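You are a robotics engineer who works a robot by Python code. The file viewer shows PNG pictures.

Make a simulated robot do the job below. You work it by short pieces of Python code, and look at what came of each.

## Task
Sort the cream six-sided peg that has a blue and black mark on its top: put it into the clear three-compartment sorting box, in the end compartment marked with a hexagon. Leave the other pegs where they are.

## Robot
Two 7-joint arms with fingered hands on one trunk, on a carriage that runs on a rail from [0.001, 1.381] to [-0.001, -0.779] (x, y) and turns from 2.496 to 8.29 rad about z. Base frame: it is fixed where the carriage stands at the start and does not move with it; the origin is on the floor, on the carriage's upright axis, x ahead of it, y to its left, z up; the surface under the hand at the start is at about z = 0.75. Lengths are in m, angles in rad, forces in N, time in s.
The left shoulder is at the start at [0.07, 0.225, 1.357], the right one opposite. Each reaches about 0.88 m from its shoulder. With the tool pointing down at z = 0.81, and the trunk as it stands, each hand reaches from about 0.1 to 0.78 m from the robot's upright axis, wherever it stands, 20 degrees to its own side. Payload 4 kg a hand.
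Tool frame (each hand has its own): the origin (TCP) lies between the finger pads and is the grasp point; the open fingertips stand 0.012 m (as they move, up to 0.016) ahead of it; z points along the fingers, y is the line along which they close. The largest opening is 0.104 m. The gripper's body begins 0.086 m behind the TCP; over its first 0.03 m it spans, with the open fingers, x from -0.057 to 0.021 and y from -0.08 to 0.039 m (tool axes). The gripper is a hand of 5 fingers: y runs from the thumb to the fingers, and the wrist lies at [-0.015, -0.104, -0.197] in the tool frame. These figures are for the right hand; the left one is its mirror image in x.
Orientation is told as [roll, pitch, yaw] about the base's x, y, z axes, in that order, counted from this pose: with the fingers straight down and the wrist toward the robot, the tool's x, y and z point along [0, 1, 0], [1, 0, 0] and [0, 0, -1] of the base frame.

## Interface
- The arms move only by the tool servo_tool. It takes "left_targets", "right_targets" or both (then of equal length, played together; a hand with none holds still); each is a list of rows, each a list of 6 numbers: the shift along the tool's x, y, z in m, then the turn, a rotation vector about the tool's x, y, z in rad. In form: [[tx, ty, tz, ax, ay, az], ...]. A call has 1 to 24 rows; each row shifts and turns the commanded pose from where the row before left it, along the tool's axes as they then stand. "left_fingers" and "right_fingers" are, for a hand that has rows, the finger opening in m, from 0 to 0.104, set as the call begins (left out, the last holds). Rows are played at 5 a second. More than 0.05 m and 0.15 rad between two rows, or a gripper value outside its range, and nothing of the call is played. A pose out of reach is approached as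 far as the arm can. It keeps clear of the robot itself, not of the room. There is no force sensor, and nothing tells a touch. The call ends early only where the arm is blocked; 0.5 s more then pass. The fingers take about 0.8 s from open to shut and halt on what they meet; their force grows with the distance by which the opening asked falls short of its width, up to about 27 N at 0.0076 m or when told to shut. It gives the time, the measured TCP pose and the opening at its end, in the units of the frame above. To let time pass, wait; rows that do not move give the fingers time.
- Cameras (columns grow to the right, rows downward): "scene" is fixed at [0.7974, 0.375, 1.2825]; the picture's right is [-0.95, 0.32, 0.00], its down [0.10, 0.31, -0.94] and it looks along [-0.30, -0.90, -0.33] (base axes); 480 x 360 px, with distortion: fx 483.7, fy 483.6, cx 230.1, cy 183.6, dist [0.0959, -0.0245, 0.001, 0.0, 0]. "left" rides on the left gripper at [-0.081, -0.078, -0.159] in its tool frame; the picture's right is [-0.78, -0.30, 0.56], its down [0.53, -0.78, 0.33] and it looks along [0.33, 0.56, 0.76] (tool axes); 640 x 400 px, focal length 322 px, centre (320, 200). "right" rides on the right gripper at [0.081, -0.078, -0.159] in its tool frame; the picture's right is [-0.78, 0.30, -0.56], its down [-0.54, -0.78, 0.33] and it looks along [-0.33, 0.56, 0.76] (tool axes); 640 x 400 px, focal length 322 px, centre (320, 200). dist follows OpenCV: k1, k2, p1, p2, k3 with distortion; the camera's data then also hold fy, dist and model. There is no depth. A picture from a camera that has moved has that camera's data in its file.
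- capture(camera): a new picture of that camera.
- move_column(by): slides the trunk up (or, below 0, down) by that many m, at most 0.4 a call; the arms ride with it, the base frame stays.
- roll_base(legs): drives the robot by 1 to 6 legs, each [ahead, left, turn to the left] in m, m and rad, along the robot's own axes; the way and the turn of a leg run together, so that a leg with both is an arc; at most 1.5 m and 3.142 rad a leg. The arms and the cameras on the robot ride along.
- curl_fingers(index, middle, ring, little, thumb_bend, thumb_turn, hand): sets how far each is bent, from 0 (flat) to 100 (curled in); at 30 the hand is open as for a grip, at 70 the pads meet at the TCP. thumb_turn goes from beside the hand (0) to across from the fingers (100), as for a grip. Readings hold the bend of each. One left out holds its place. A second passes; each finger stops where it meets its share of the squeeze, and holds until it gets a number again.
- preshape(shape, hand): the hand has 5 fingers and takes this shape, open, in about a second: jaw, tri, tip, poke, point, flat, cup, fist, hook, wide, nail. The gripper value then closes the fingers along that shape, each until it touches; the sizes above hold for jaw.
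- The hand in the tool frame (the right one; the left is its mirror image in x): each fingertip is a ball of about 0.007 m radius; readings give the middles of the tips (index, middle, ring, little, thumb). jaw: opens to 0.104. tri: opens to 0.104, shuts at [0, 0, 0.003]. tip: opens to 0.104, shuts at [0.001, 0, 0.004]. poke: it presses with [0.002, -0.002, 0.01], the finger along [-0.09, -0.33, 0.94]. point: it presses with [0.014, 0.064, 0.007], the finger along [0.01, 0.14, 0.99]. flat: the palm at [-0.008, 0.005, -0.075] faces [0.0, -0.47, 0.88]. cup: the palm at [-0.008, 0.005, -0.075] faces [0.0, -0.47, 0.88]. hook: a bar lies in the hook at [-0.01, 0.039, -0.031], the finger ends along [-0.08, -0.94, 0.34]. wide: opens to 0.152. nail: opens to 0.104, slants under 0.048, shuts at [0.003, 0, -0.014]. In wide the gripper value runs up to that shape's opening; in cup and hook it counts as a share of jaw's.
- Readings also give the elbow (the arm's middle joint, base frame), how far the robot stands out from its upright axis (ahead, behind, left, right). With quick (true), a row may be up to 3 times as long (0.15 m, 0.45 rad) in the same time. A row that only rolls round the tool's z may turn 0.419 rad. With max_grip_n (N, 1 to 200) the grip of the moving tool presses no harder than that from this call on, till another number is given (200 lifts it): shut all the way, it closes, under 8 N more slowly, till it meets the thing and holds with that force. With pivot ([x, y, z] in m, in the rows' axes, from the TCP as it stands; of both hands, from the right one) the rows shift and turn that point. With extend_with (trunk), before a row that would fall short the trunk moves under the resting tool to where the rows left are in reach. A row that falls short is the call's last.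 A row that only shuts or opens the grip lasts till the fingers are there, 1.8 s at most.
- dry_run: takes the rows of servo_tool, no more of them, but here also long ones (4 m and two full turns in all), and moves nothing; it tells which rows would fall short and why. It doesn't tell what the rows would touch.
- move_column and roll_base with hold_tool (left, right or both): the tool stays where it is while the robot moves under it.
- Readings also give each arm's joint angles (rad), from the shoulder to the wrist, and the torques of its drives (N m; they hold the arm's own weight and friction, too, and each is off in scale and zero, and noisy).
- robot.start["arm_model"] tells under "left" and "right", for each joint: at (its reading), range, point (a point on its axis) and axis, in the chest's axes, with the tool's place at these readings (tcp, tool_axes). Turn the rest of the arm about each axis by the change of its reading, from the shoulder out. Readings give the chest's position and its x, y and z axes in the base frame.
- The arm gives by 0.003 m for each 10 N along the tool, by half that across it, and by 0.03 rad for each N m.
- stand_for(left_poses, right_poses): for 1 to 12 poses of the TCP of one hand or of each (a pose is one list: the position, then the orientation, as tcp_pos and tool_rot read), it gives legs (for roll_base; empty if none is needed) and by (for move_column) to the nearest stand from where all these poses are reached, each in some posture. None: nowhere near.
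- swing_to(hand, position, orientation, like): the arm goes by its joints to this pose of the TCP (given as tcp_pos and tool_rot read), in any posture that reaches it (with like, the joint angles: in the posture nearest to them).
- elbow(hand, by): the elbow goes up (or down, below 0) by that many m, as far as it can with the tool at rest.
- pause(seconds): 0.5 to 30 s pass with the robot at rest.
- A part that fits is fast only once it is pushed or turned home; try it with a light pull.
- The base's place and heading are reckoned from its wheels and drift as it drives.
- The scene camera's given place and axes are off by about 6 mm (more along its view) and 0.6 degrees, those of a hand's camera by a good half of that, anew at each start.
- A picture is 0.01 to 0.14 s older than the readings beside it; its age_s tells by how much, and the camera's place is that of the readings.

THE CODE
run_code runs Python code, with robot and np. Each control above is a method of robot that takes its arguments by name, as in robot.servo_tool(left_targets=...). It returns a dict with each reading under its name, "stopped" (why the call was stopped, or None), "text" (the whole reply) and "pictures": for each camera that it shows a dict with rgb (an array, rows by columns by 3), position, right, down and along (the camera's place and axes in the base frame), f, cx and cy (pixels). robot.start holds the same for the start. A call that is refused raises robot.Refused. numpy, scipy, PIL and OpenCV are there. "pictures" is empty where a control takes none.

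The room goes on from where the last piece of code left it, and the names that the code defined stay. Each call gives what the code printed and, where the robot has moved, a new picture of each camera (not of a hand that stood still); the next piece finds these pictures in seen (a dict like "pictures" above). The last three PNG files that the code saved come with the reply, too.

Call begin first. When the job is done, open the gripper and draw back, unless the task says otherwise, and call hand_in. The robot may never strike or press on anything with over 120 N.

Request:
begin()

```text
The code runs in /workdir/runs/start0.
t: 0.0
left_tcp_pos: [0.5657, -0.0813, 1.1985]
left_tool_rot: [-0.001, 0.001, -0.001]
left_grip_width: 0.1035
left_shape: jaw
left_bend: [30.0, 30.0, 30.0, 30.0, 30.0, 97.0]
left_fingertips: [[-0.0058, 0.0572, 0.0028], [0.011, 0.0587, 0.0036], [0.0288, 0.0603, 0.0007], [0.0435, 0.0568, -0.0184], [0.0001, -0.059, 0.0025]]
left_joint angles: [1.738, 0.127, -1.651, 1.593, -2.051, 1.452, -1.627]
left_joint torques: [17.94, -0.2, 6.71, -1.02, -0.75, 0.01, -0.08]
left_elbow: [0.4062, 0.2498, 1.4122]
right_tcp_pos: [0.3276, -0.3787, 1.0718]
right_tool_rot: [0.002, -0.001, -0.001]
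right_grip_width: 0.1036
right_shape: jaw
right_bend: [30.0, 30.0, 30.0, 30.0, 30.0, 97.0]
right_fingertips: [[0.0052, 0.0587, 0.0033], [-0.011, 0.0586, 0.004], [-0.0283, 0.0594, -0.0002], [-0.0427, 0.0572, -0.0192], [0.0001, -0.0591, 0.0023]]
right_joint angles: [-0.468, 0.538, 0.675, 2.506, 0.831, -1.545, 0.093]
right_joint torques: [1.36, 9.05, 3.47, 5.36, -0.1, 0.55, -0.03]
right_elbow: [-0.0449, -0.4085, 1.095]
trunk travel left (down, up): [-0.852, 0.088]
robot x, y, heading: [-0.0017, 0.0005, -0.004]
stands out: [0.643, 0.228, 1.601, 0.999]
chest position: [0.0003, 0.0001, 1.357]
chest axes: [[1.0, 0.0, 0.0], [0.0, 1.0, 0.0], [0.0, 0.0, 1.0]]
at 0 s; pictures: scene, right, left
```

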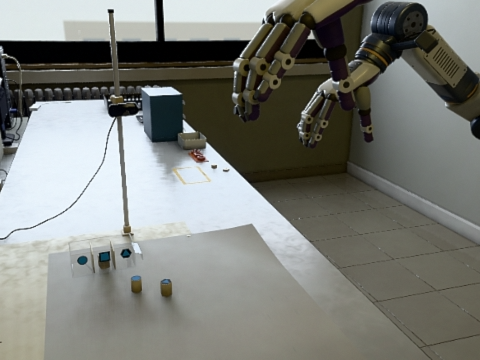

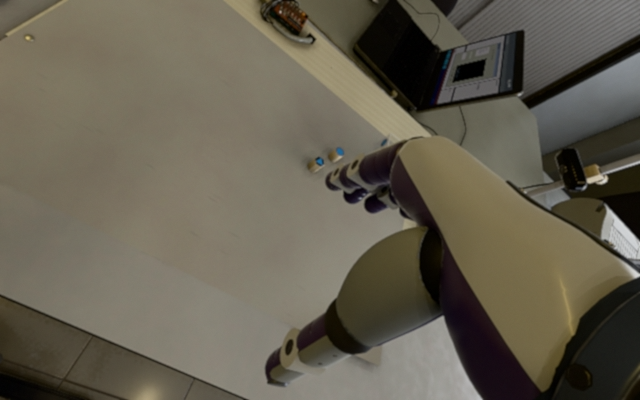

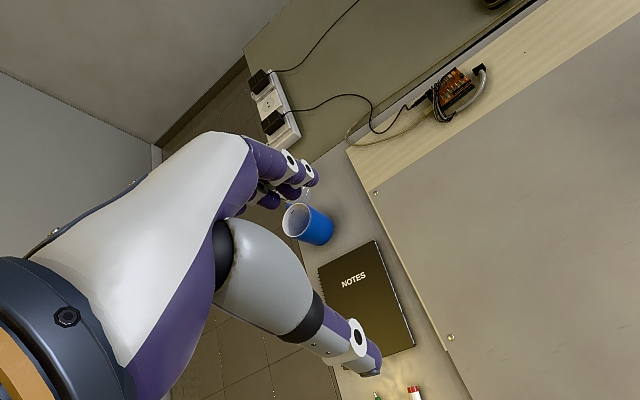

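```python
from PIL import Image
import cv2
print(robot.start.keys())
P=robot.start['pictures']
for k,v in P.items():
    print(k,{a:b for a,b in v.items() if a!='rgb'})
im=Image.fromarray(P['scene']['rgb']).crop((50,210,210,320)).resize((1280,880),Image.BICUBIC);im.save('a.png')
im=Image.fromarray(P['right']['rgb']).crop((280,110,440,210)).resize((1280,800),Image.BICUBIC);im.save('b.png')
print(robot.start['arm_model'])
```

```text
dict_keys(['stopped', 'text', 't', 'left_tcp_pos', 'left_tool_rot', 'left_grip_width', 'left_shape', 'left_bend', 'left_fingertips', 'left_joint angles', 'left_joint torques', 'left_elbow', 'right_tcp_pos', 'right_tool_rot', 'right_grip_width', 'right_shape', 'right_bend', 'right_fingertips', 'right_joint angles', 'right_joint torques', 'right_elbow', 'trunk travel left (down, up)', 'robot x, y, heading', 'stands out', 'chest position', 'chest axes', 'pictures', 'arm_model'])
scene {'position': array([0.7974, 0.375 , 1.2825]), 'right': array([-0.9489,  0.3157,  0.    ]), 'down': array([ 0.1043,  0.3136, -0.9438]), 'along': array([-0.2979, -0.8956, -0.3305]), 'f': 483.7, 'cx': 230.1, 'cy': 183.6, 'fy': 483.6, 'dist': array([ 0.0959, -0.0245,  0.001 ,  0.    ,  0.    ]), 'model': 'radial', 'age_s': 0.112}
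right {'position': array([ 0.2491, -0.2974,  1.2311]), 'right': array([ 0.296 , -0.7762,  0.5567]), 'down': array([-0.7765, -0.535 , -0.333 ]), 'along': array([ 0.5563, -0.3336, -0.761 ]), 'f': 322.4, 'cx': 320.0, 'cy': 200.0, 'age_s': 0.133}
left {'position': array([ 0.4877, -0.1636,  1.3559]), 'right': array([-0.2958, -0.7759, -0.5572]), 'down': array([-0.7767,  0.5349, -0.3324]), 'along': array([ 0.556 ,  0.3345, -0.7609]), 'f': 322.4, 'cx': 320.0, 'cy': 200.0, 'age_s': 0.107}
{'left': {'at': [1.73905, 0.12776, -1.65073, 1.59331, -2.05094, 1.45159, -1.62734], 'range': [[-1.15192, 2.96706], [-0.40143, 2.56563], [-2.56563, 2.56563], [0.03491, 2.51327], [-2.86234, 2.86234], [-2.00713, 2.00713], [-3.00197, 3.00197]], 'point': [[0.07, 0.155, 0.0], [0.07, 0.225, 0.0], [0.1697, 0.238, 0.017], [0.4052, 0.2485, 0.0553], [0.4367, 0.1491, 0.0524], [0.4621, -0.0666, 0.0391], [0.4952, -0.0666, -0.0048]], 'axis': [[0.0, -1.0, 0.0], [-0.1675, 0.0, 0.9859], [-0.9778, -0.1274, -0.1662], [0.157, 0.0792, -0.9844], [-0.1165, 0.9913, 0.0612], [0.7974, 0.0567, 0.6008], [-0.6018, -0.0001, 0.7987]], 'slides': [False, False, False, False, False, False, False], 'tcp': [0.5665, -0.0816, -0.1582], 'tool_axes': [[-0.0001, 1.0, 0.0], [1.0, 0.0001, 0.0], [0.0, 0.0, -1.0]]}, 'right': {'at': [-0.46757, 0.53669, 0.67614, 2.50664, 0.83025, -1.54531, 0.09268], 'range': [[-1.15192, 2.96706], [-0.40143, 2.56563], [-2.56563, 2.56563], [0.03491, 2.51327], [-2.86234, 2.86234], [-2.00713, 2.00713], [-3.00197, 3.00197]], 'point': [[0.07, -0.155, 0.0], [0.07, -0.225, 0.0], [0.0305, -0.2772, -0.0783], [-0.0449, -0.4096, -0.2622], [0.047, -0.4149, -0.2131], [0.2234, -0.3947, -0.0872], [0.2565, -0.3947, -0.1311]], 'axis': [[0.0, -1.0, 0.0], [-0.8927, 0.0, 0.4506], [-0.3873, -0.5113, -0.7672], [-0.3789, -0.6703, 0.638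], [0.8104, 0.0927, 0.5786], [0.0743, -0.9957, 0.0555], [0.6017, 0.0004, -0.7987]], 'slides': [False, False, False, False, False, False, False], 'tcp': [0.3278, -0.3796, -0.2844], 'tool_axes': [[-0.0003, 1.0, 0.0003], [1.0, 0.0003, -0.0001], [-0.0001, 0.0003, -1.0]]}}
at 0 s; pictures: a.png, b.png
```

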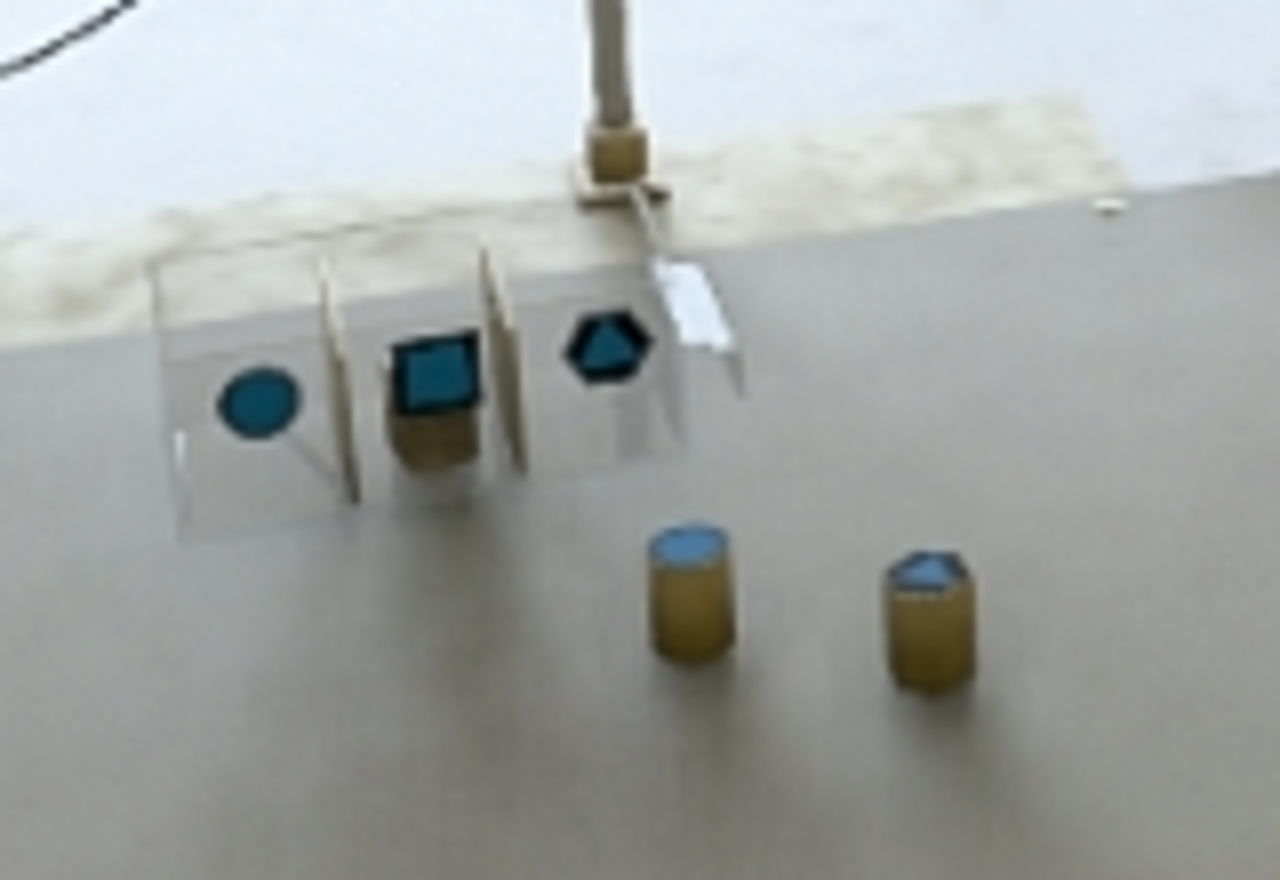

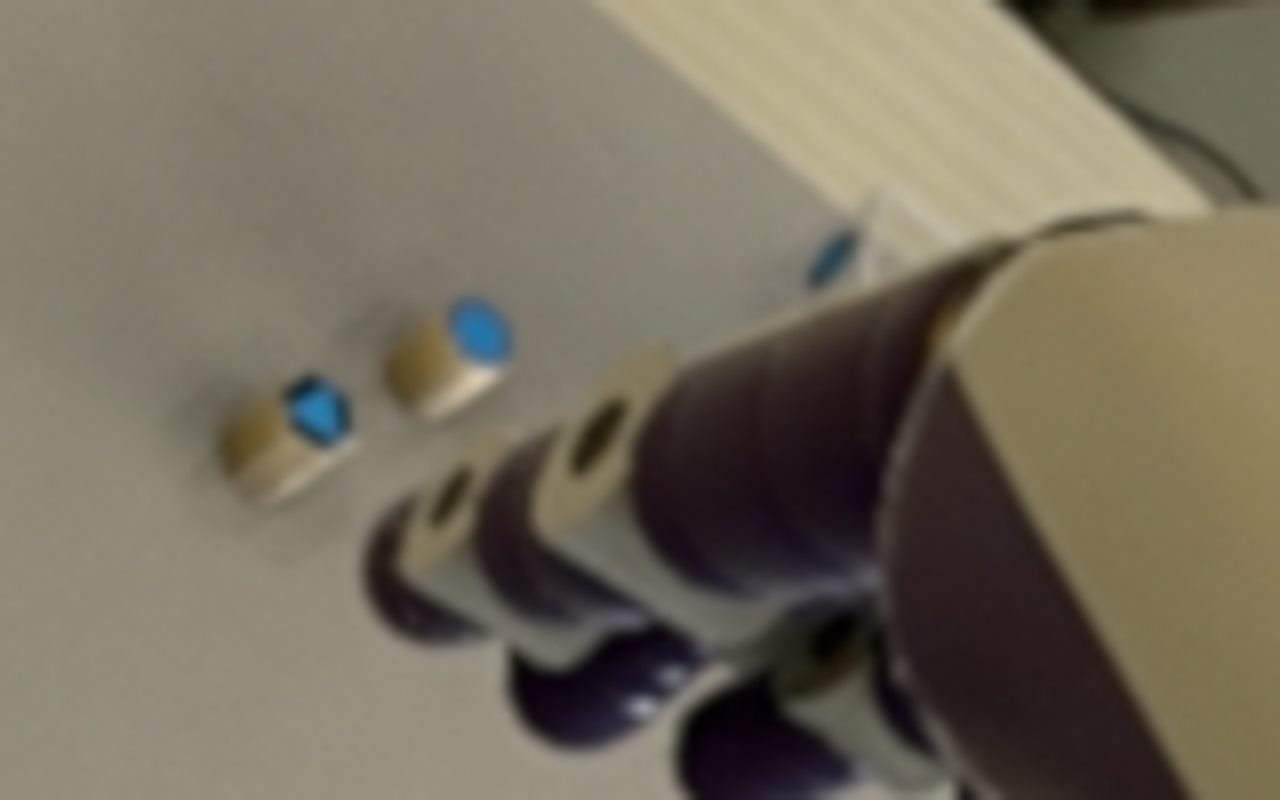

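```python
from scipy.spatial.transform import Rotation as Rot
def ray(c,u,v):
    if 'dist' in c:
        K=np.array([[c['f'],0,c['cx']],[0,c['fy'],c['cy']],[0,0,1]])
        x,y=cv2.undistortPoints(np.array([[[u,v]]],float),K,np.array(c['dist']))[0,0]
    else:
        x,y=(u-c['cx'])/c['f'],(v-c['cy'])/c['f']
    d=np.array(c['along'])+x*np.array(c['right'])+y*np.array(c['down'])
    return np.array(c['position']),d/np.linalg.norm(d)
def onz(c,u,v,z):
    p,d=ray(c,u,v);return p+d*(z-p[2])/d[2]
def tri(obs):
    A=np.zeros((3,3));b=np.zeros(3);rs=[]
    for c,u,v in obs:
        p,d=ray(c,u,v);M=np.eye(3)-np.outer(d,d);A+=M;b+=M@p;rs.append((p,M))
    X=np.linalg.solve(A,b)
    return X,[round(float(np.linalg.norm(M@(X-p))),4) for p,M in rs]
def proj(c,X):
    d=np.array(X)-c['position'];z=d@c['along'];x=d@c['right']/z;y=d@c['down']/z
    if 'dist' in c:
        k1,k2,p1,p2,k3=c['dist'];r2=x*x+y*y;f=1+k1*r2+k2*r2*r2
        x,y=x*f+2*p1*x*y+p2*(r2+2*x*x),y*f+p1*(r2+2*y*y)+2*p2*x*y
    return np.array([c['cx']+c['f']*x,c['cy']+c.get('fy',c['f'])*y])
def crop(c,box,s,name):
    Image.fromarray(c['rgb']).crop(box).resize(((box[2]-box[0])*s,(box[3]-box[1])*s),Image.BICUBIC).save(name)
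S=P['scene'];Rr=P['right']
print('hex',tri([(S,50+930/8,210+572/8),(Rr,280+318/8,110+412/8)]))
print('round',tri([(S,50+690/8,210+545/8),(Rr,280+480/8,110+332/8)]))
print('circle label',tri([(S,50+260/8,210+402/8),(Rr,280+832/8,110+260/8)]))
for n,(u,v) in dict(hexb=(930,680),rb=(692,648),bl=(180,540),br=(688,455),d1=(355,502),d2=(525,475),tab=(745,395)).items():
    print(n,onz(S,50+u/8,210+v/8,0.75))
print(onz(S,127,235,.75))
```

```text
hex (array([ 0.65132701, -0.46413195,  0.78320206]), [0.0004, 0.0004])
round (array([ 0.70549837, -0.49606162,  0.78375694]), [0.0007, 0.0007])
circle label (array([ 0.80273368, -0.58541203,  0.79568753]), [0.001, 0.001])
hexb [ 0.65152811 -0.46836007  0.75      ]
rb [ 0.70553908 -0.50263493  0.75      ]
bl [ 0.82570675 -0.6010777   0.75      ]
br [ 0.69274055 -0.60253863  0.75      ]
d1 [ 0.78104801 -0.60627346  0.75      ]
d2 [ 0.73640068 -0.60602683  0.75      ]
tab [ 0.67251621 -0.63223071  0.75      ]
[ 0.69128212 -0.77536956  0.75      ]
at 0 s; pictures: none, as the robot has not moved
```

```python
crop(S,(80,0,240,160),6,'a.png'); crop(Rr,(480,110,640,240),6,'b.png')
print('polecam',tri([(S,124,110),(Rr,570,170)]))
print('clamp',tri([(S,117,100),(Rr,596,176)]))
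print(robot.stand_for(right_poses=[[0.651,-0.464,0.77,0,0,0],[0.715,-0.63,0.81,0,0,0],[0.715,-0.63,0.9,0,0,0],[0.6,-0.6,0.95,0,0,0]]))
```

```text
polecam (array([ 0.67992332, -0.74193523,  1.07829638]), [0.003, 0.003])
clamp (array([ 0.68956557, -0.78373476,  1.09543812]), [0.0038, 0.0038])
{'stopped': None, 'text': 'legs: [[-0.0003, -0.3008, 0.0], [0.0, 0.0, 0.262]]\nby: -0.2', 'legs': [[-0.0003, -0.3008, 0.0], [0.0, 0.0, 0.262]], 'by': -0.2, 'pictures': {}}
at 0 s; pictures: scene, a.png, b.png
```

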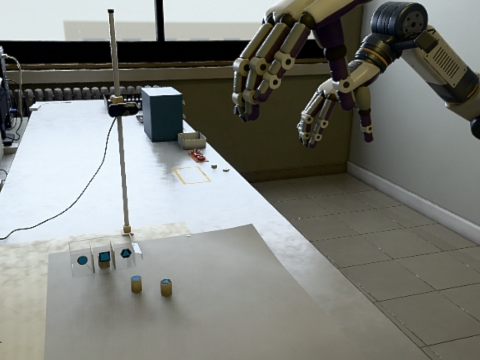

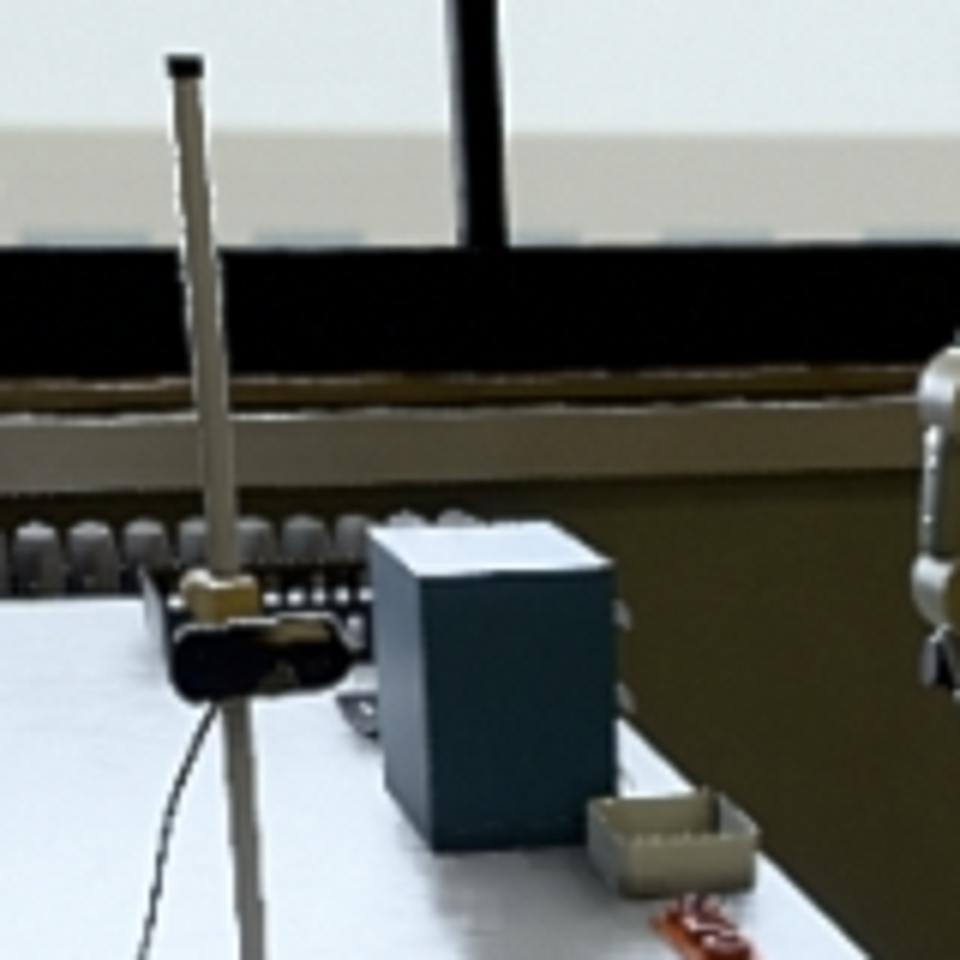

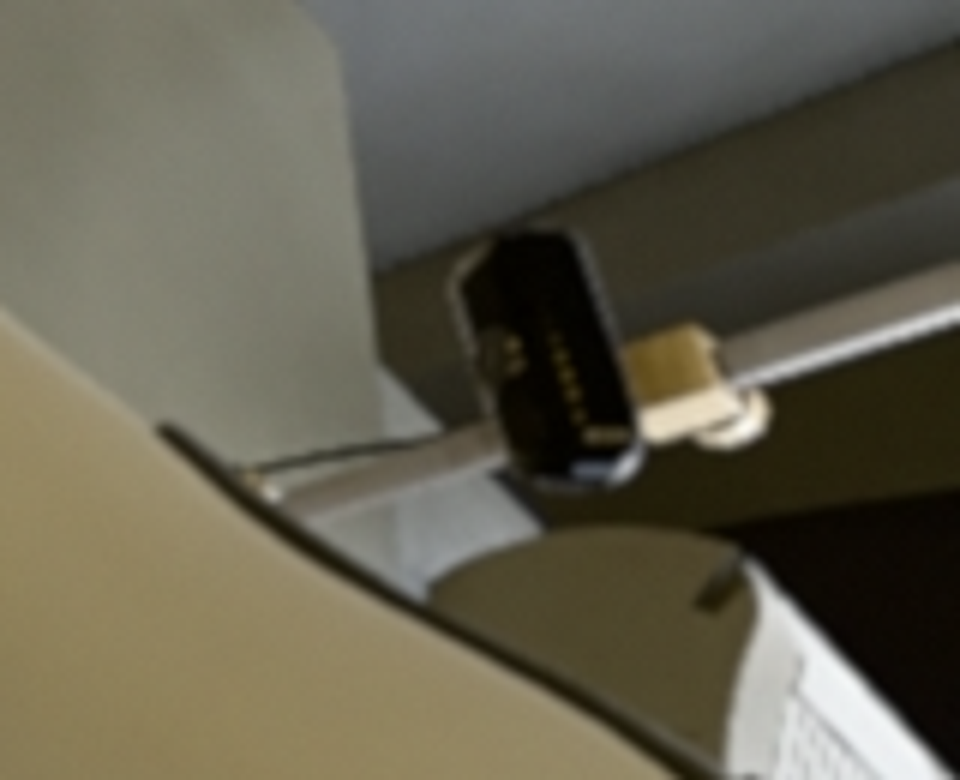

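```python
R0=np.array([[0,1,0],[1,0,0],[0,0,-1]],float).T
def Rm(rpy): return Rot.from_euler('xyz',rpy).as_matrix()@R0
last=dict(robot.start)
def upd(r):
    global last
    for k,v in r.items():
        if k!='pictures': last[k]=v
    return r
def rows_to(hand,pos,rpy=None,step=0.03,astep=0.1,frm=None):
    p0,r0=frm if frm is not None else (last[hand+'_tcp_pos'],last[hand+'_tool_rot'])
    p0=np.array(p0,float);Ra=Rm(r0);Rb=Ra if rpy is None else Rm(rpy)
    rv=Rot.from_matrix(Ra.T@Rb).as_rotvec();d=np.array(pos,float)-p0
    n=int(max(1,np.ceil(np.linalg.norm(d)/step),np.ceil(np.linalg.norm(rv)/astep)))
    rows=[];Rc=Ra
    for i in range(n):
        rows.append([float(x) for x in list(Rc.T@d/n)+list(rv/n)]);Rc=Rc@Rot.from_rotvec(rv/n).as_matrix()
    return rows
def show(r,hand):
    print('t',r.get('t'),'stopped',r['stopped'],hand,r[hand+'_tcp_pos'],r[hand+'_tool_rot'],'w',r[hand+'_grip_width'],'elbow',r[hand+'_elbow'])
def go(hand,pos,rpy=None,step=0.03,astep=0.1,**kw):
    rows=rows_to(hand,pos,rpy,step,astep)
    for i in range(0,len(rows),24):
        r=upd(robot.servo_tool(**{hand+'_targets':rows[i:i+24]},**kw))
        show(r,hand)
        if r['stopped']: print(r['text']);break
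    return r
r=upd(robot.roll_base(legs=[[0,-0.35,0]]));print(r['text'])
```

```text
t: 2.4
left_tcp_pos: [0.5661, -0.4224, 1.1986]
left_tool_rot: [-0.005, 0.0, 0.005]
left_grip_width: 0.1035
left_shape: jaw
left_bend: [30.0, 30.0, 30.0, 30.0, 30.0, 97.0]
left_fingertips: [[-0.0058, 0.0572, 0.0028], [0.011, 0.0587, 0.0036], [0.0288, 0.0603, 0.0007], [0.0435, 0.0568, -0.0184], [0.0001, -0.059, 0.0025]]
left_joint angles: [1.74, 0.127, -1.651, 1.593, -2.051, 1.452, -1.627]
left_joint torques: [17.59, -0.27, 7.24, -1.09, -0.78, -0.16, -0.03]
left_elbow: [0.4027, -0.0906, 1.409]
right_tcp_pos: [0.3288, -0.7209, 1.0737]
right_tool_rot: [-0.002, 0.0, 0.005]
right_grip_width: 0.1036
right_shape: jaw
right_bend: [30.0, 30.0, 30.0, 30.0, 30.0, 97.0]
right_fingertips: [[0.0052, 0.0587, 0.0033], [-0.011, 0.0586, 0.004], [-0.0283, 0.0594, -0.0002], [-0.0427, 0.0572, -0.0192], [0.0001, -0.0591, 0.0023]]
right_joint angles: [-0.468, 0.536, 0.675, 2.506, 0.831, -1.545, 0.093]
right_joint torques: [1.18, 9.75, 3.07, 5.54, -0.24, 0.49, -0.04]
right_elbow: [-0.0431, -0.7549, 1.0931]
trunk travel left (down, up): [-0.852, 0.088]
robot x, y, heading: [0.0009, -0.349, 0.007]
stands out: [0.643, 0.228, 1.948, 0.654]
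chest position: [-0.0007, -0.3432, 1.3577]
chest axes: [[1.0, 0.005, -0.0001], [-0.005, 1.0, -0.0023], [0.0001, 0.0023, 1.0]]
at 2 s; pictures: scene, right, left
```

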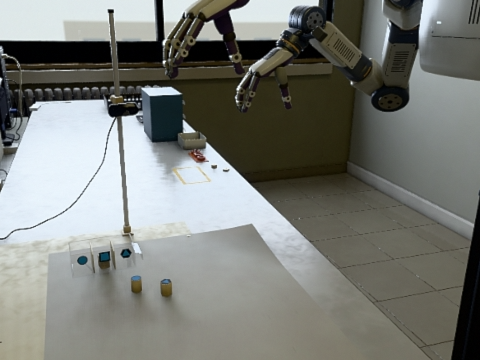

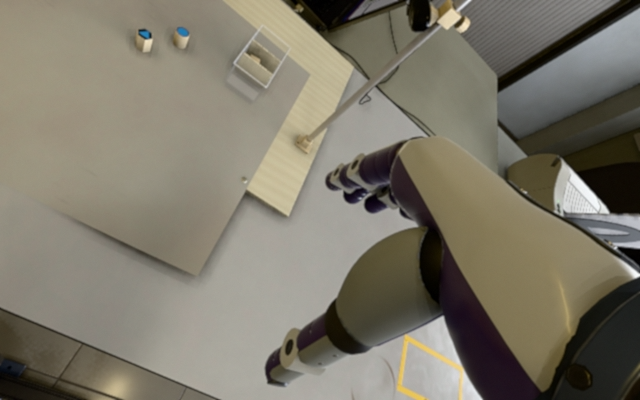

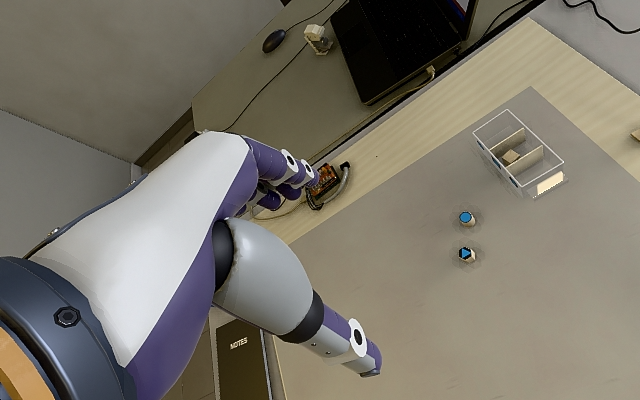

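```python
V1=dict(seen)
crop(V1['left'],(440,90,600,280),6,'a.png');crop(V1['right'],(120,10,300,110),7,'b.png')
print(robot.dry_run(left_targets=rows_to('left',[0.64,-0.47,0.97],[0,0,-0.6]))['text'])
```

```text
every row is in reach
left fingertips at the last pose, as now bent (base frame): [[0.685, -0.509, 0.967], [0.696, -0.495, 0.966], [0.706, -0.482, 0.97], [0.712, -0.468, 0.989], [0.592, -0.438, 0.968]]
at 2 s; pictures: scene, a.png, b.png
```

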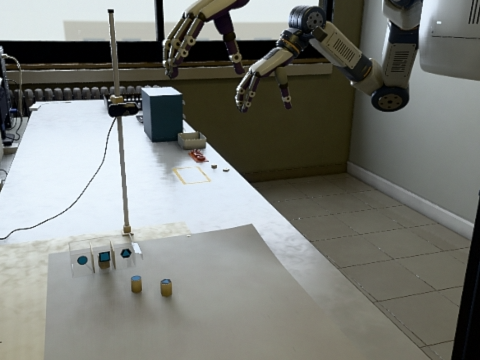

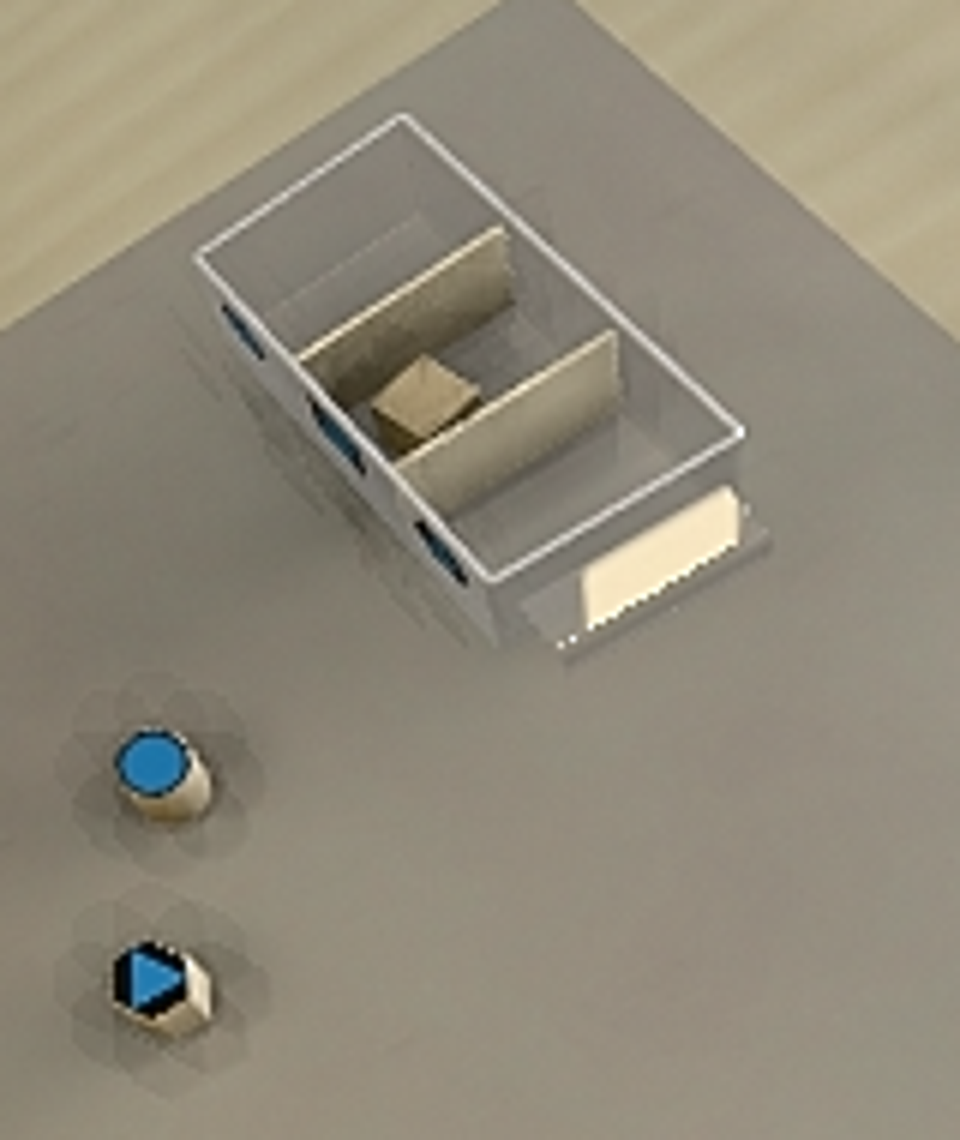

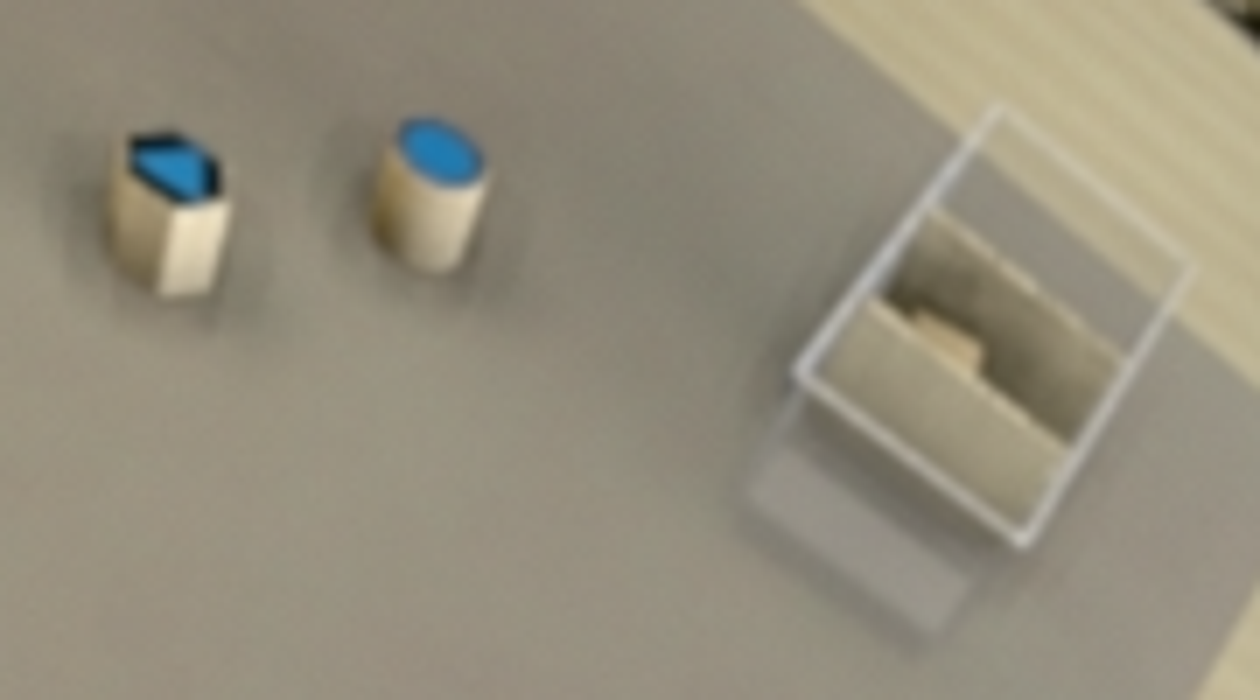

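```python
L=V1['left'];Rr=V1['right']
def l(u,v):return (L,440+u/6,90+v/6)
def r_(u,v):return (Rr,120+u/7,10+v/7)
for n,a,b in [('A',(492,582),(800,372)),('B',(742,432),(1022,545)),('C',(402,117),(1192,268)),('D',(197,257),(1003,105)),('div+',(397,466),(872,297)),('div-',(613,331),(1070,452)),('hex',(150,979),(175,167)),('round',(153,763),(441,152))]:
    print(n,tri([l(*a),r_(*b)]))
r=go('left',[0.64,-0.47,0.97],[0,0,-0.6])
```

```text
A (array([ 0.68708221, -0.58694733,  0.81747601]), [0.0035, 0.0035])
B (array([ 0.69071706, -0.65089118,  0.81491564]), [0.0037, 0.0037])
C (array([ 0.81864144, -0.64640613,  0.81630554]), [0.0032, 0.0032])
D (array([ 0.81475011, -0.58300622,  0.81884092]), [0.0031, 0.0031])
div+ (array([ 0.72945991, -0.58809718,  0.81268238]), [0.0037, 0.0037])
div- (array([ 0.73248345, -0.64756175,  0.81150647]), [0.0034, 0.0034])
hex (array([ 0.64483432, -0.46212114,  0.79023912]), [0.0043, 0.0043])
round (array([ 0.69776761, -0.49421211,  0.79134199]), [0.0041, 0.0041])
t 4.9 stopped None left [0.6399, -0.4706, 0.9697] [0.008, 0.002, -0.598] w 0.1037 elbow [0.4011, -0.1438, 1.2753]
at 5 s; pictures: scene, left
```

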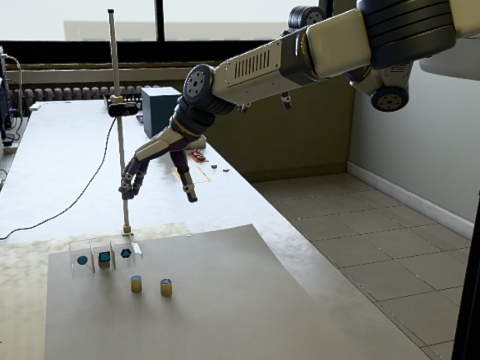

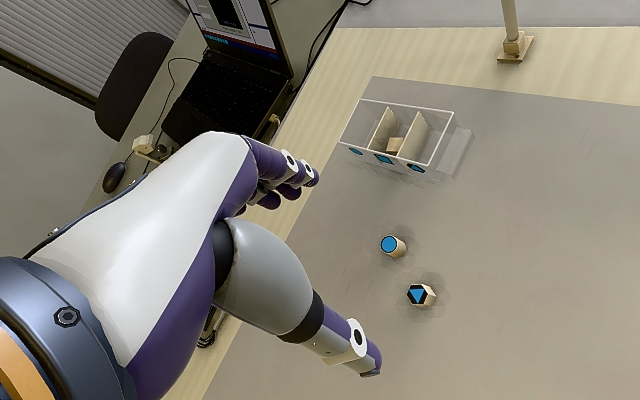

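```python
V2=dict(seen)
crop(V2['left'],(330,85,490,195),8,'a.png');crop(V2['left'],(370,225,450,315),12,'b.png')
```

```text
at 5 s; pictures: a.png, b.png
```

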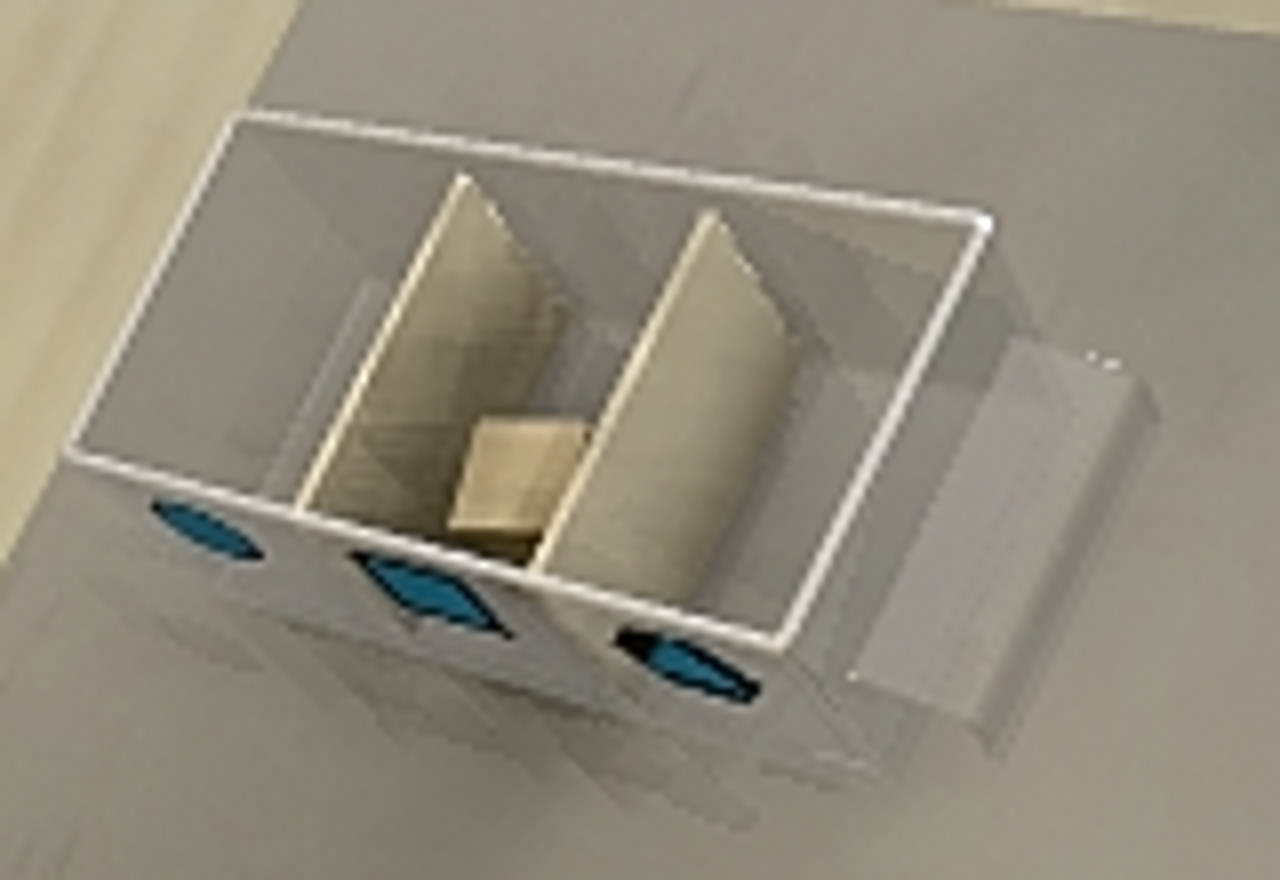

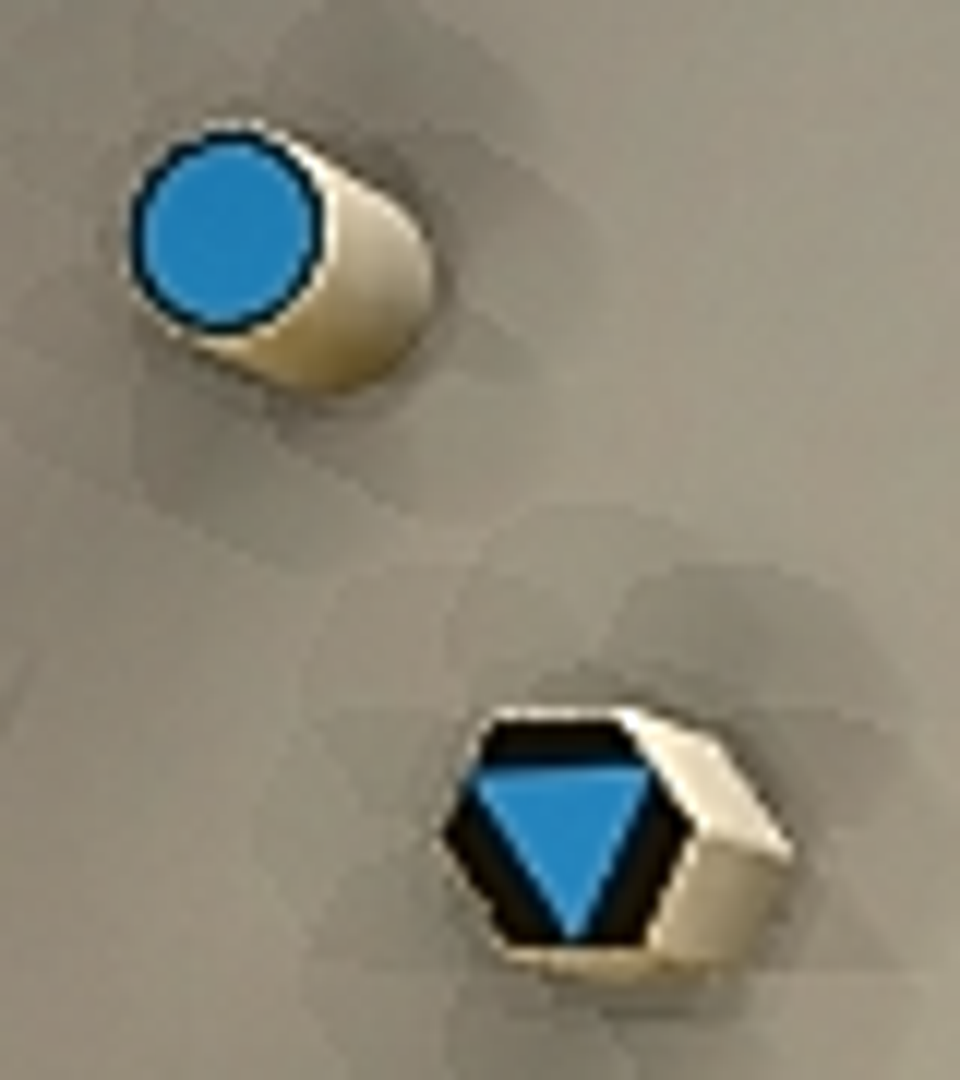

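```python
L2=V2['left']
def a2(u,v):return (L2,330+u/8,85+v/8)
def b2(u,v):return (L2,370+u/12,225+v/12)
for n,a,b in [('A',(492,582),a2(780,645)),('B',(742,432),a2(988,220)),('C',(402,117),a2(235,118)),('D',(197,257),a2(70,452)),('div-',(613,331),a2(708,210)),('hex',(150,979),b2(568,832)),('round',(153,763),b2(228,233))]:
    print(n,tri([l(*a),b]))
hv=[(492,718),(628,718),(695,828),(645,948),(508,948),(440,834)]
H=np.array([onz(*b2(u,v),0.785) for u,v in hv]);c=H.mean(0);print(c)
for h in H: d=h-c;print(np.round(np.linalg.norm(d),4),np.degrees(np.arctan2(d[1],d[0])))
```

```text
A (array([ 0.68985804, -0.59207359,  0.81129953]), [0.0015, 0.0015])
B (array([ 0.69043335, -0.65517349,  0.8154548 ]), [0.002, 0.002])
C (array([ 0.82191662, -0.65141869,  0.81256013]), [0.0012, 0.0012])
D (array([ 0.8210152 , -0.58837739,  0.81024172]), [0.0013, 0.0013])
div- (array([ 0.73406679, -0.65259413,  0.80855671]), [0.0017, 0.0017])
hex (array([ 0.66786559, -0.46093408,  0.71519932]), [0.0002, 0.0002])
round (array([ 0.71157404, -0.49833998,  0.75917604]), [0.0009, 0.0009])
[ 0.64456868 -0.46685845  0.785     ]
0.0115 -26.602472111590345
0.0111 -90.84828163320698
0.011 -147.64393419905687
0.0114 153.97293510446215
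0.0112 90.7051860428637
0.0113 31.915164480616745
at 5 s; pictures: none, as the robot has not moved
```

```python
r=upd(robot.preshape(shape='tip',hand='left'));print(r['left_fingertips'],r['left_bend'],r['left_grip_width'])
r=upd(robot.servo_tool(left_targets=[[0]*6]*3,left_fingers=0.021));print(r['left_fingertips'],r['left_bend'],r['left_grip_width'])
print(robot.stand_for(left_poses=[[0.646,-0.466,0.775,0,0,0.03],[0.646,-0.466,0.88,0,0,0.03],[0.712,-0.623,0.78,0,0,-1.57],[0.712,-0.623,0.88,0,0,-1.57]]))
print('wall',onz(S,480,245,0),onz(S,350,175,0))
```

```text
[[-0.0006, 0.0577, 0.0018], [0.0092, -0.0039, -0.043], [0.0254, -0.0072, -0.0508], [0.0366, -0.0088, -0.0549], [0.0001, -0.059, 0.0025]] [31.0, 90.0, 93.0, 92.0, 33.0, 97.0] 0.0978
[[-0.0007, 0.0156, 0.0034], [0.0086, -0.0032, -0.0461], [0.0249, -0.007, -0.0568], [0.0373, -0.0079, -0.0619], [0.0006, -0.0177, 0.0035]] [63.0, 93.0, 95.0, 96.0, 62.0, 100.0] 0.0205
{'stopped': None, 'text': 'legs: [[-0.0005, -0.0684, 0.0], [0.0, 0.0, -1.047]]\nby: -0.3', 'legs': [[-0.0005, -0.0684, 0.0], [0.0, 0.0, -1.047]], 'by': -0.3, 'pictures': {}}
wall [-1.39231141 -1.62540219  0.        ] [-1.3838407  -2.99053443  0.        ]
at 8 s; pictures: scene, left
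```

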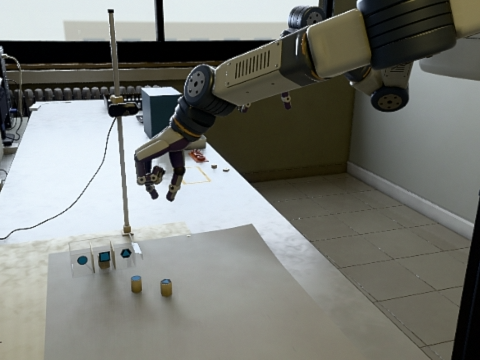

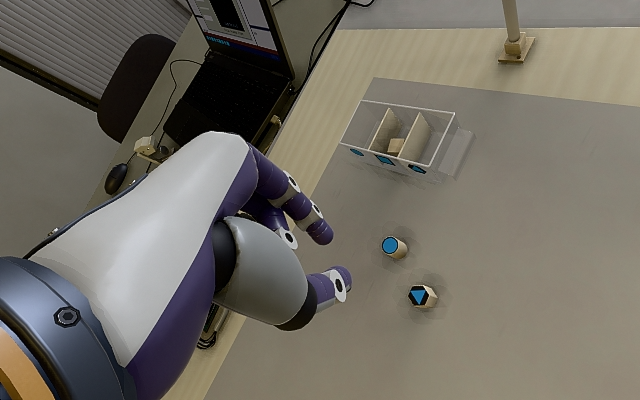

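```python
r=go('left',[0.62,-0.42,0.93],[0,0,-0.2])
c=robot.capture(camera='scene')['pictures']['scene']
from PIL import ImageDraw
def overlay(c,hand,name,s=10,half=50):
    p=np.array(last[hand+'_tcp_pos']);R=Rm(last[hand+'_tool_rot'])
    u,v=proj(c,p+R@np.array([0,0,-0.03]));box=(int(u-half),int(v-half),int(u+half),int(v+half))
    g=(255*(c['rgb']/255.)**0.6).astype(np.uint8)
    im=Image.fromarray(g).crop(box).resize((2*half*s,2*half*s),Image.BICUBIC);d=ImageDraw.Draw(im)
    for y in np.arange(-0.06,0.061,0.01):
        for z in np.arange(-0.08,0.021,0.01):
            q=(proj(c,p+R@np.array([0,y,z]))-box[:2])*s
            k=5 if abs(y)<1e-6 and abs(z)<1e-6 else 2
            d.ellipse([q[0]-k,q[1]-k,q[0]+k,q[1]+k],fill=(255,0,0))
    im.save(name)
overlay(c,'left','a.png')
```

```text
t 9.6 stopped None left [0.622, -0.4193, 0.9296] [-0.003, -0.003, -0.197] w 0.0211 elbow [0.3923, -0.1176, 1.2568]
at 10 s; pictures: scene, left, a.png
```

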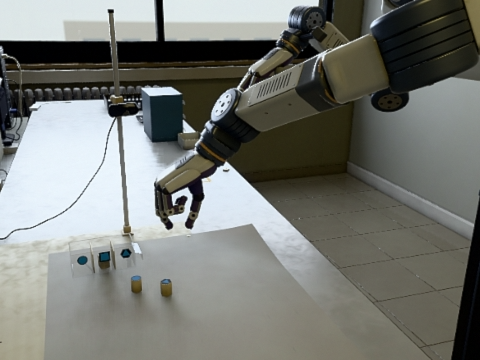

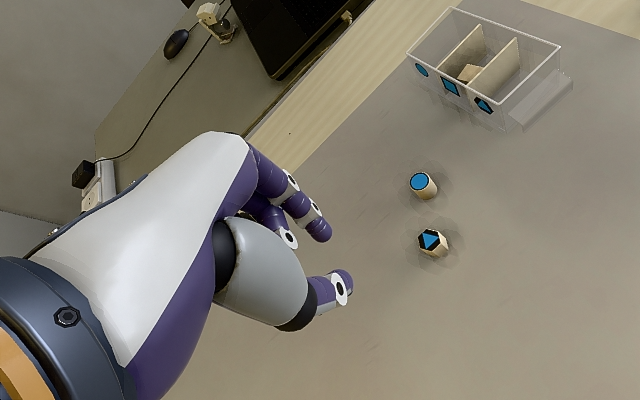

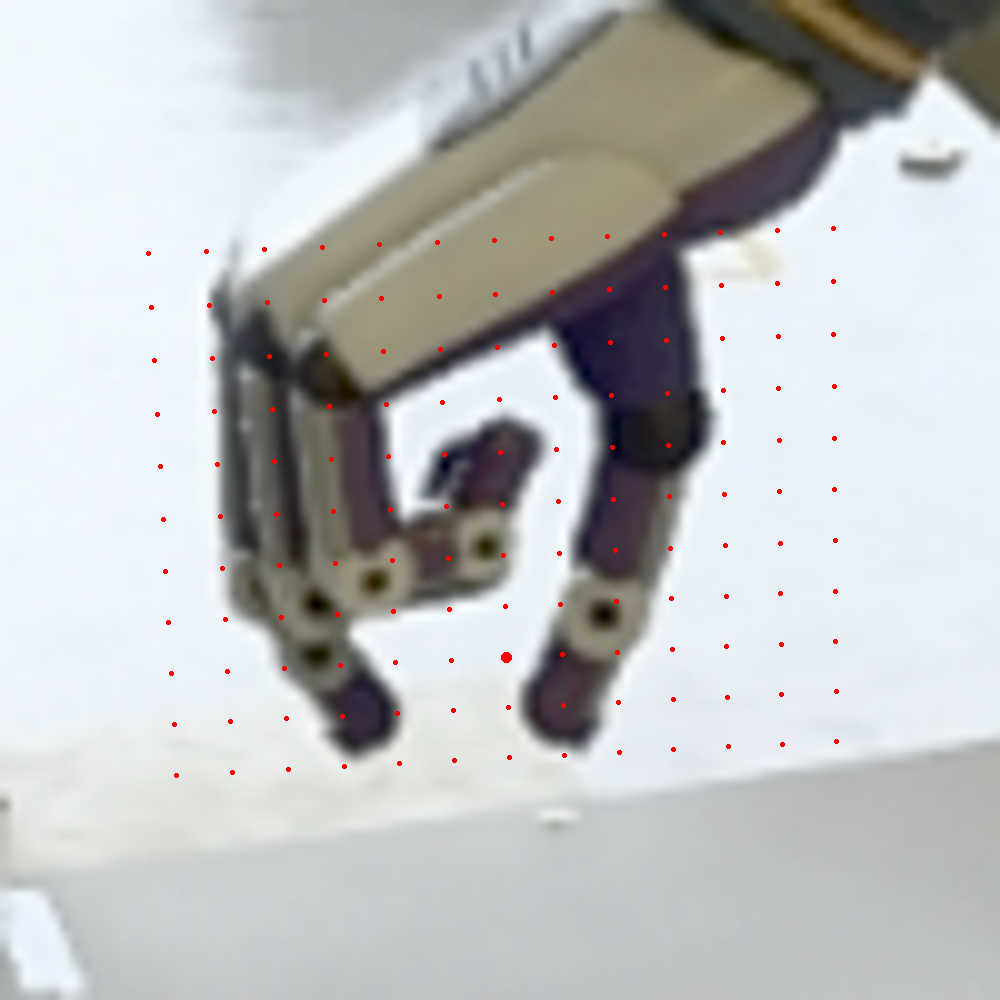

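```python
V3=dict(seen)
r=go('left',[0.58,-0.44,0.98],[0,0,-0.6])
r=upd(robot.roll_base(legs=[[0,-0.1,0],[0,0,-0.95]],hold_tool='left'));print(r['text'])
```

```text
t 11.0 stopped None left [0.5795, -0.4399, 0.9797] [0.002, 0.003, -0.608] w 0.0211 elbow [0.4045, -0.088, 1.2976]
t: 21.3
left_tcp_pos: [0.5791, -0.4457, 0.9794]
left_tool_rot: [-0.001, 0.001, -0.615]
left_grip_width: 0.0211
left_shape: tip
left_bend: [62.0, 93.0, 95.0, 96.0, 62.0, 100.0]
left_fingertips: [[-0.0004, 0.017, 0.0041], [0.0086, -0.0032, -0.0461], [0.0249, -0.007, -0.0568], [0.0373, -0.0079, -0.0619], [-0.0005, -0.0191, 0.0028]]
left_joint angles: [1.246, 1.84, -1.984, 2.217, -2.803, 0.654, -1.723]
left_joint torques: [1.75, 4.04, 5.32, 1.72, -0.41, -0.11, -0.15]
left_elbow: [0.4545, -0.1196, 1.3697]
right_tcp_pos: [-0.1205, -0.9322, 1.0715]
right_tool_rot: [0.002, 0.0, -0.952]
right_grip_width: 0.1036
right_shape: jaw
right_bend: [30.0, 30.0, 30.0, 30.0, 30.0, 97.0]
right_fingertips: [[0.0052, 0.0587, 0.0033], [-0.011, 0.0586, 0.004], [-0.0283, 0.0594, -0.0002], [-0.0427, 0.0572, -0.0192], [0.0001, -0.0591, 0.0023]]
right_joint angles: [-0.464, 0.541, 0.681, 2.51, 0.836, -1.552, 0.098]
right_joint torques: [1.55, 9.57, 3.64, 4.95, -0.13, 0.51, -0.05]
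right_elbow: [-0.3599, -0.6463, 1.093]
trunk travel left (down, up): [-0.849, 0.091]
robot x, y, heading: [0.0015, -0.445, -0.953]
stands out: [0.525, 1.74, 1.288, 0.488]
chest position: [-0.0004, -0.4457, 1.3551]
chest axes: [[0.5787, -0.8155, 0.0], [0.8155, 0.5787, -0.0001], [0.0001, 0.0, 1.0]]
at 21 s; pictures: scene, right, left
```

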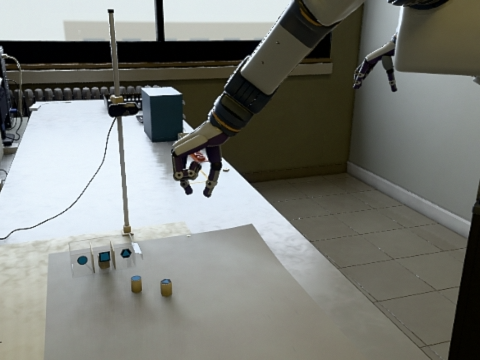

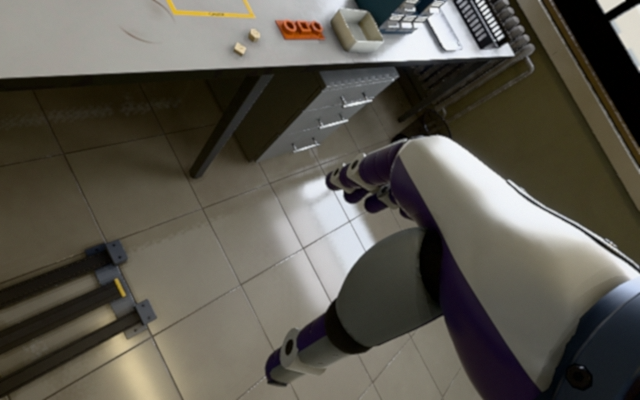

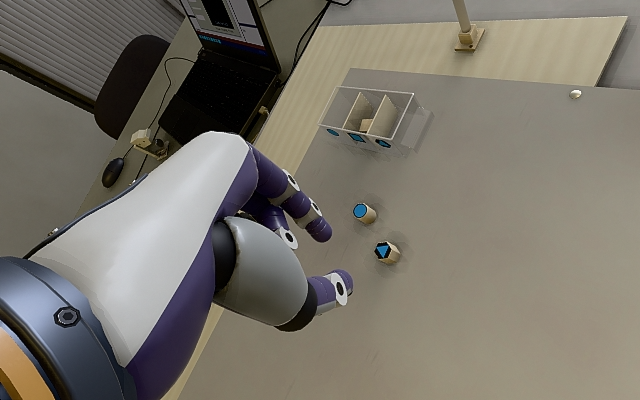

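```python
r=upd(robot.move_column(by=-0.18,hold_tool='left'));show(r,'left');print(r['left_joint angles'],r['chest position'])
def dry(wps):
    frm=(last['left_tcp_pos'],last['left_tool_rot']);rows=[]
    for p,o in wps:
        rows+=rows_to('left',p,o,step=0.08,astep=0.3,frm=frm);frm=(p,o)
    print(len(rows),robot.dry_run(left_targets=rows)['text'])
dry([([0.646,-0.466,0.86],[0,0,-1.01]),([0.646,-0.466,0.775],[0,0,-1.01]),([0.646,-0.466,0.88],[0,0,-1.01]),([0.712,-0.623,0.88],[0,0,-1.57]),([0.712,-0.623,0.80],[0,0,-1.57])])
```

```text
t 24.6 stopped None left [0.5792, -0.4455, 0.9799] [-0.001, 0.0, -0.615] w 0.0211 elbow [0.387, -0.0812, 1.2356]
[1.206, 2.103, -1.325, 2.391, -1.972, 0.906, -2.297] [-0.0015, -0.4454, 1.1749]
10 left hand would fall short: row 10 (row 10: joint 1 at its end (1 is at the shoulder); short by 0.004 m and 0.0 rad; another posture of the arm reaches the last pose; with extend_with the robot looks for a place from which the rows are in reach)
left fingertips at the last pose, as now bent (base frame): [[0.711, -0.64, 0.796], [0.72, -0.62, 0.847], [0.737, -0.616, 0.856], [0.749, -0.615, 0.862], [0.711, -0.604, 0.797]]
at 25 s; pictures: scene, right
```

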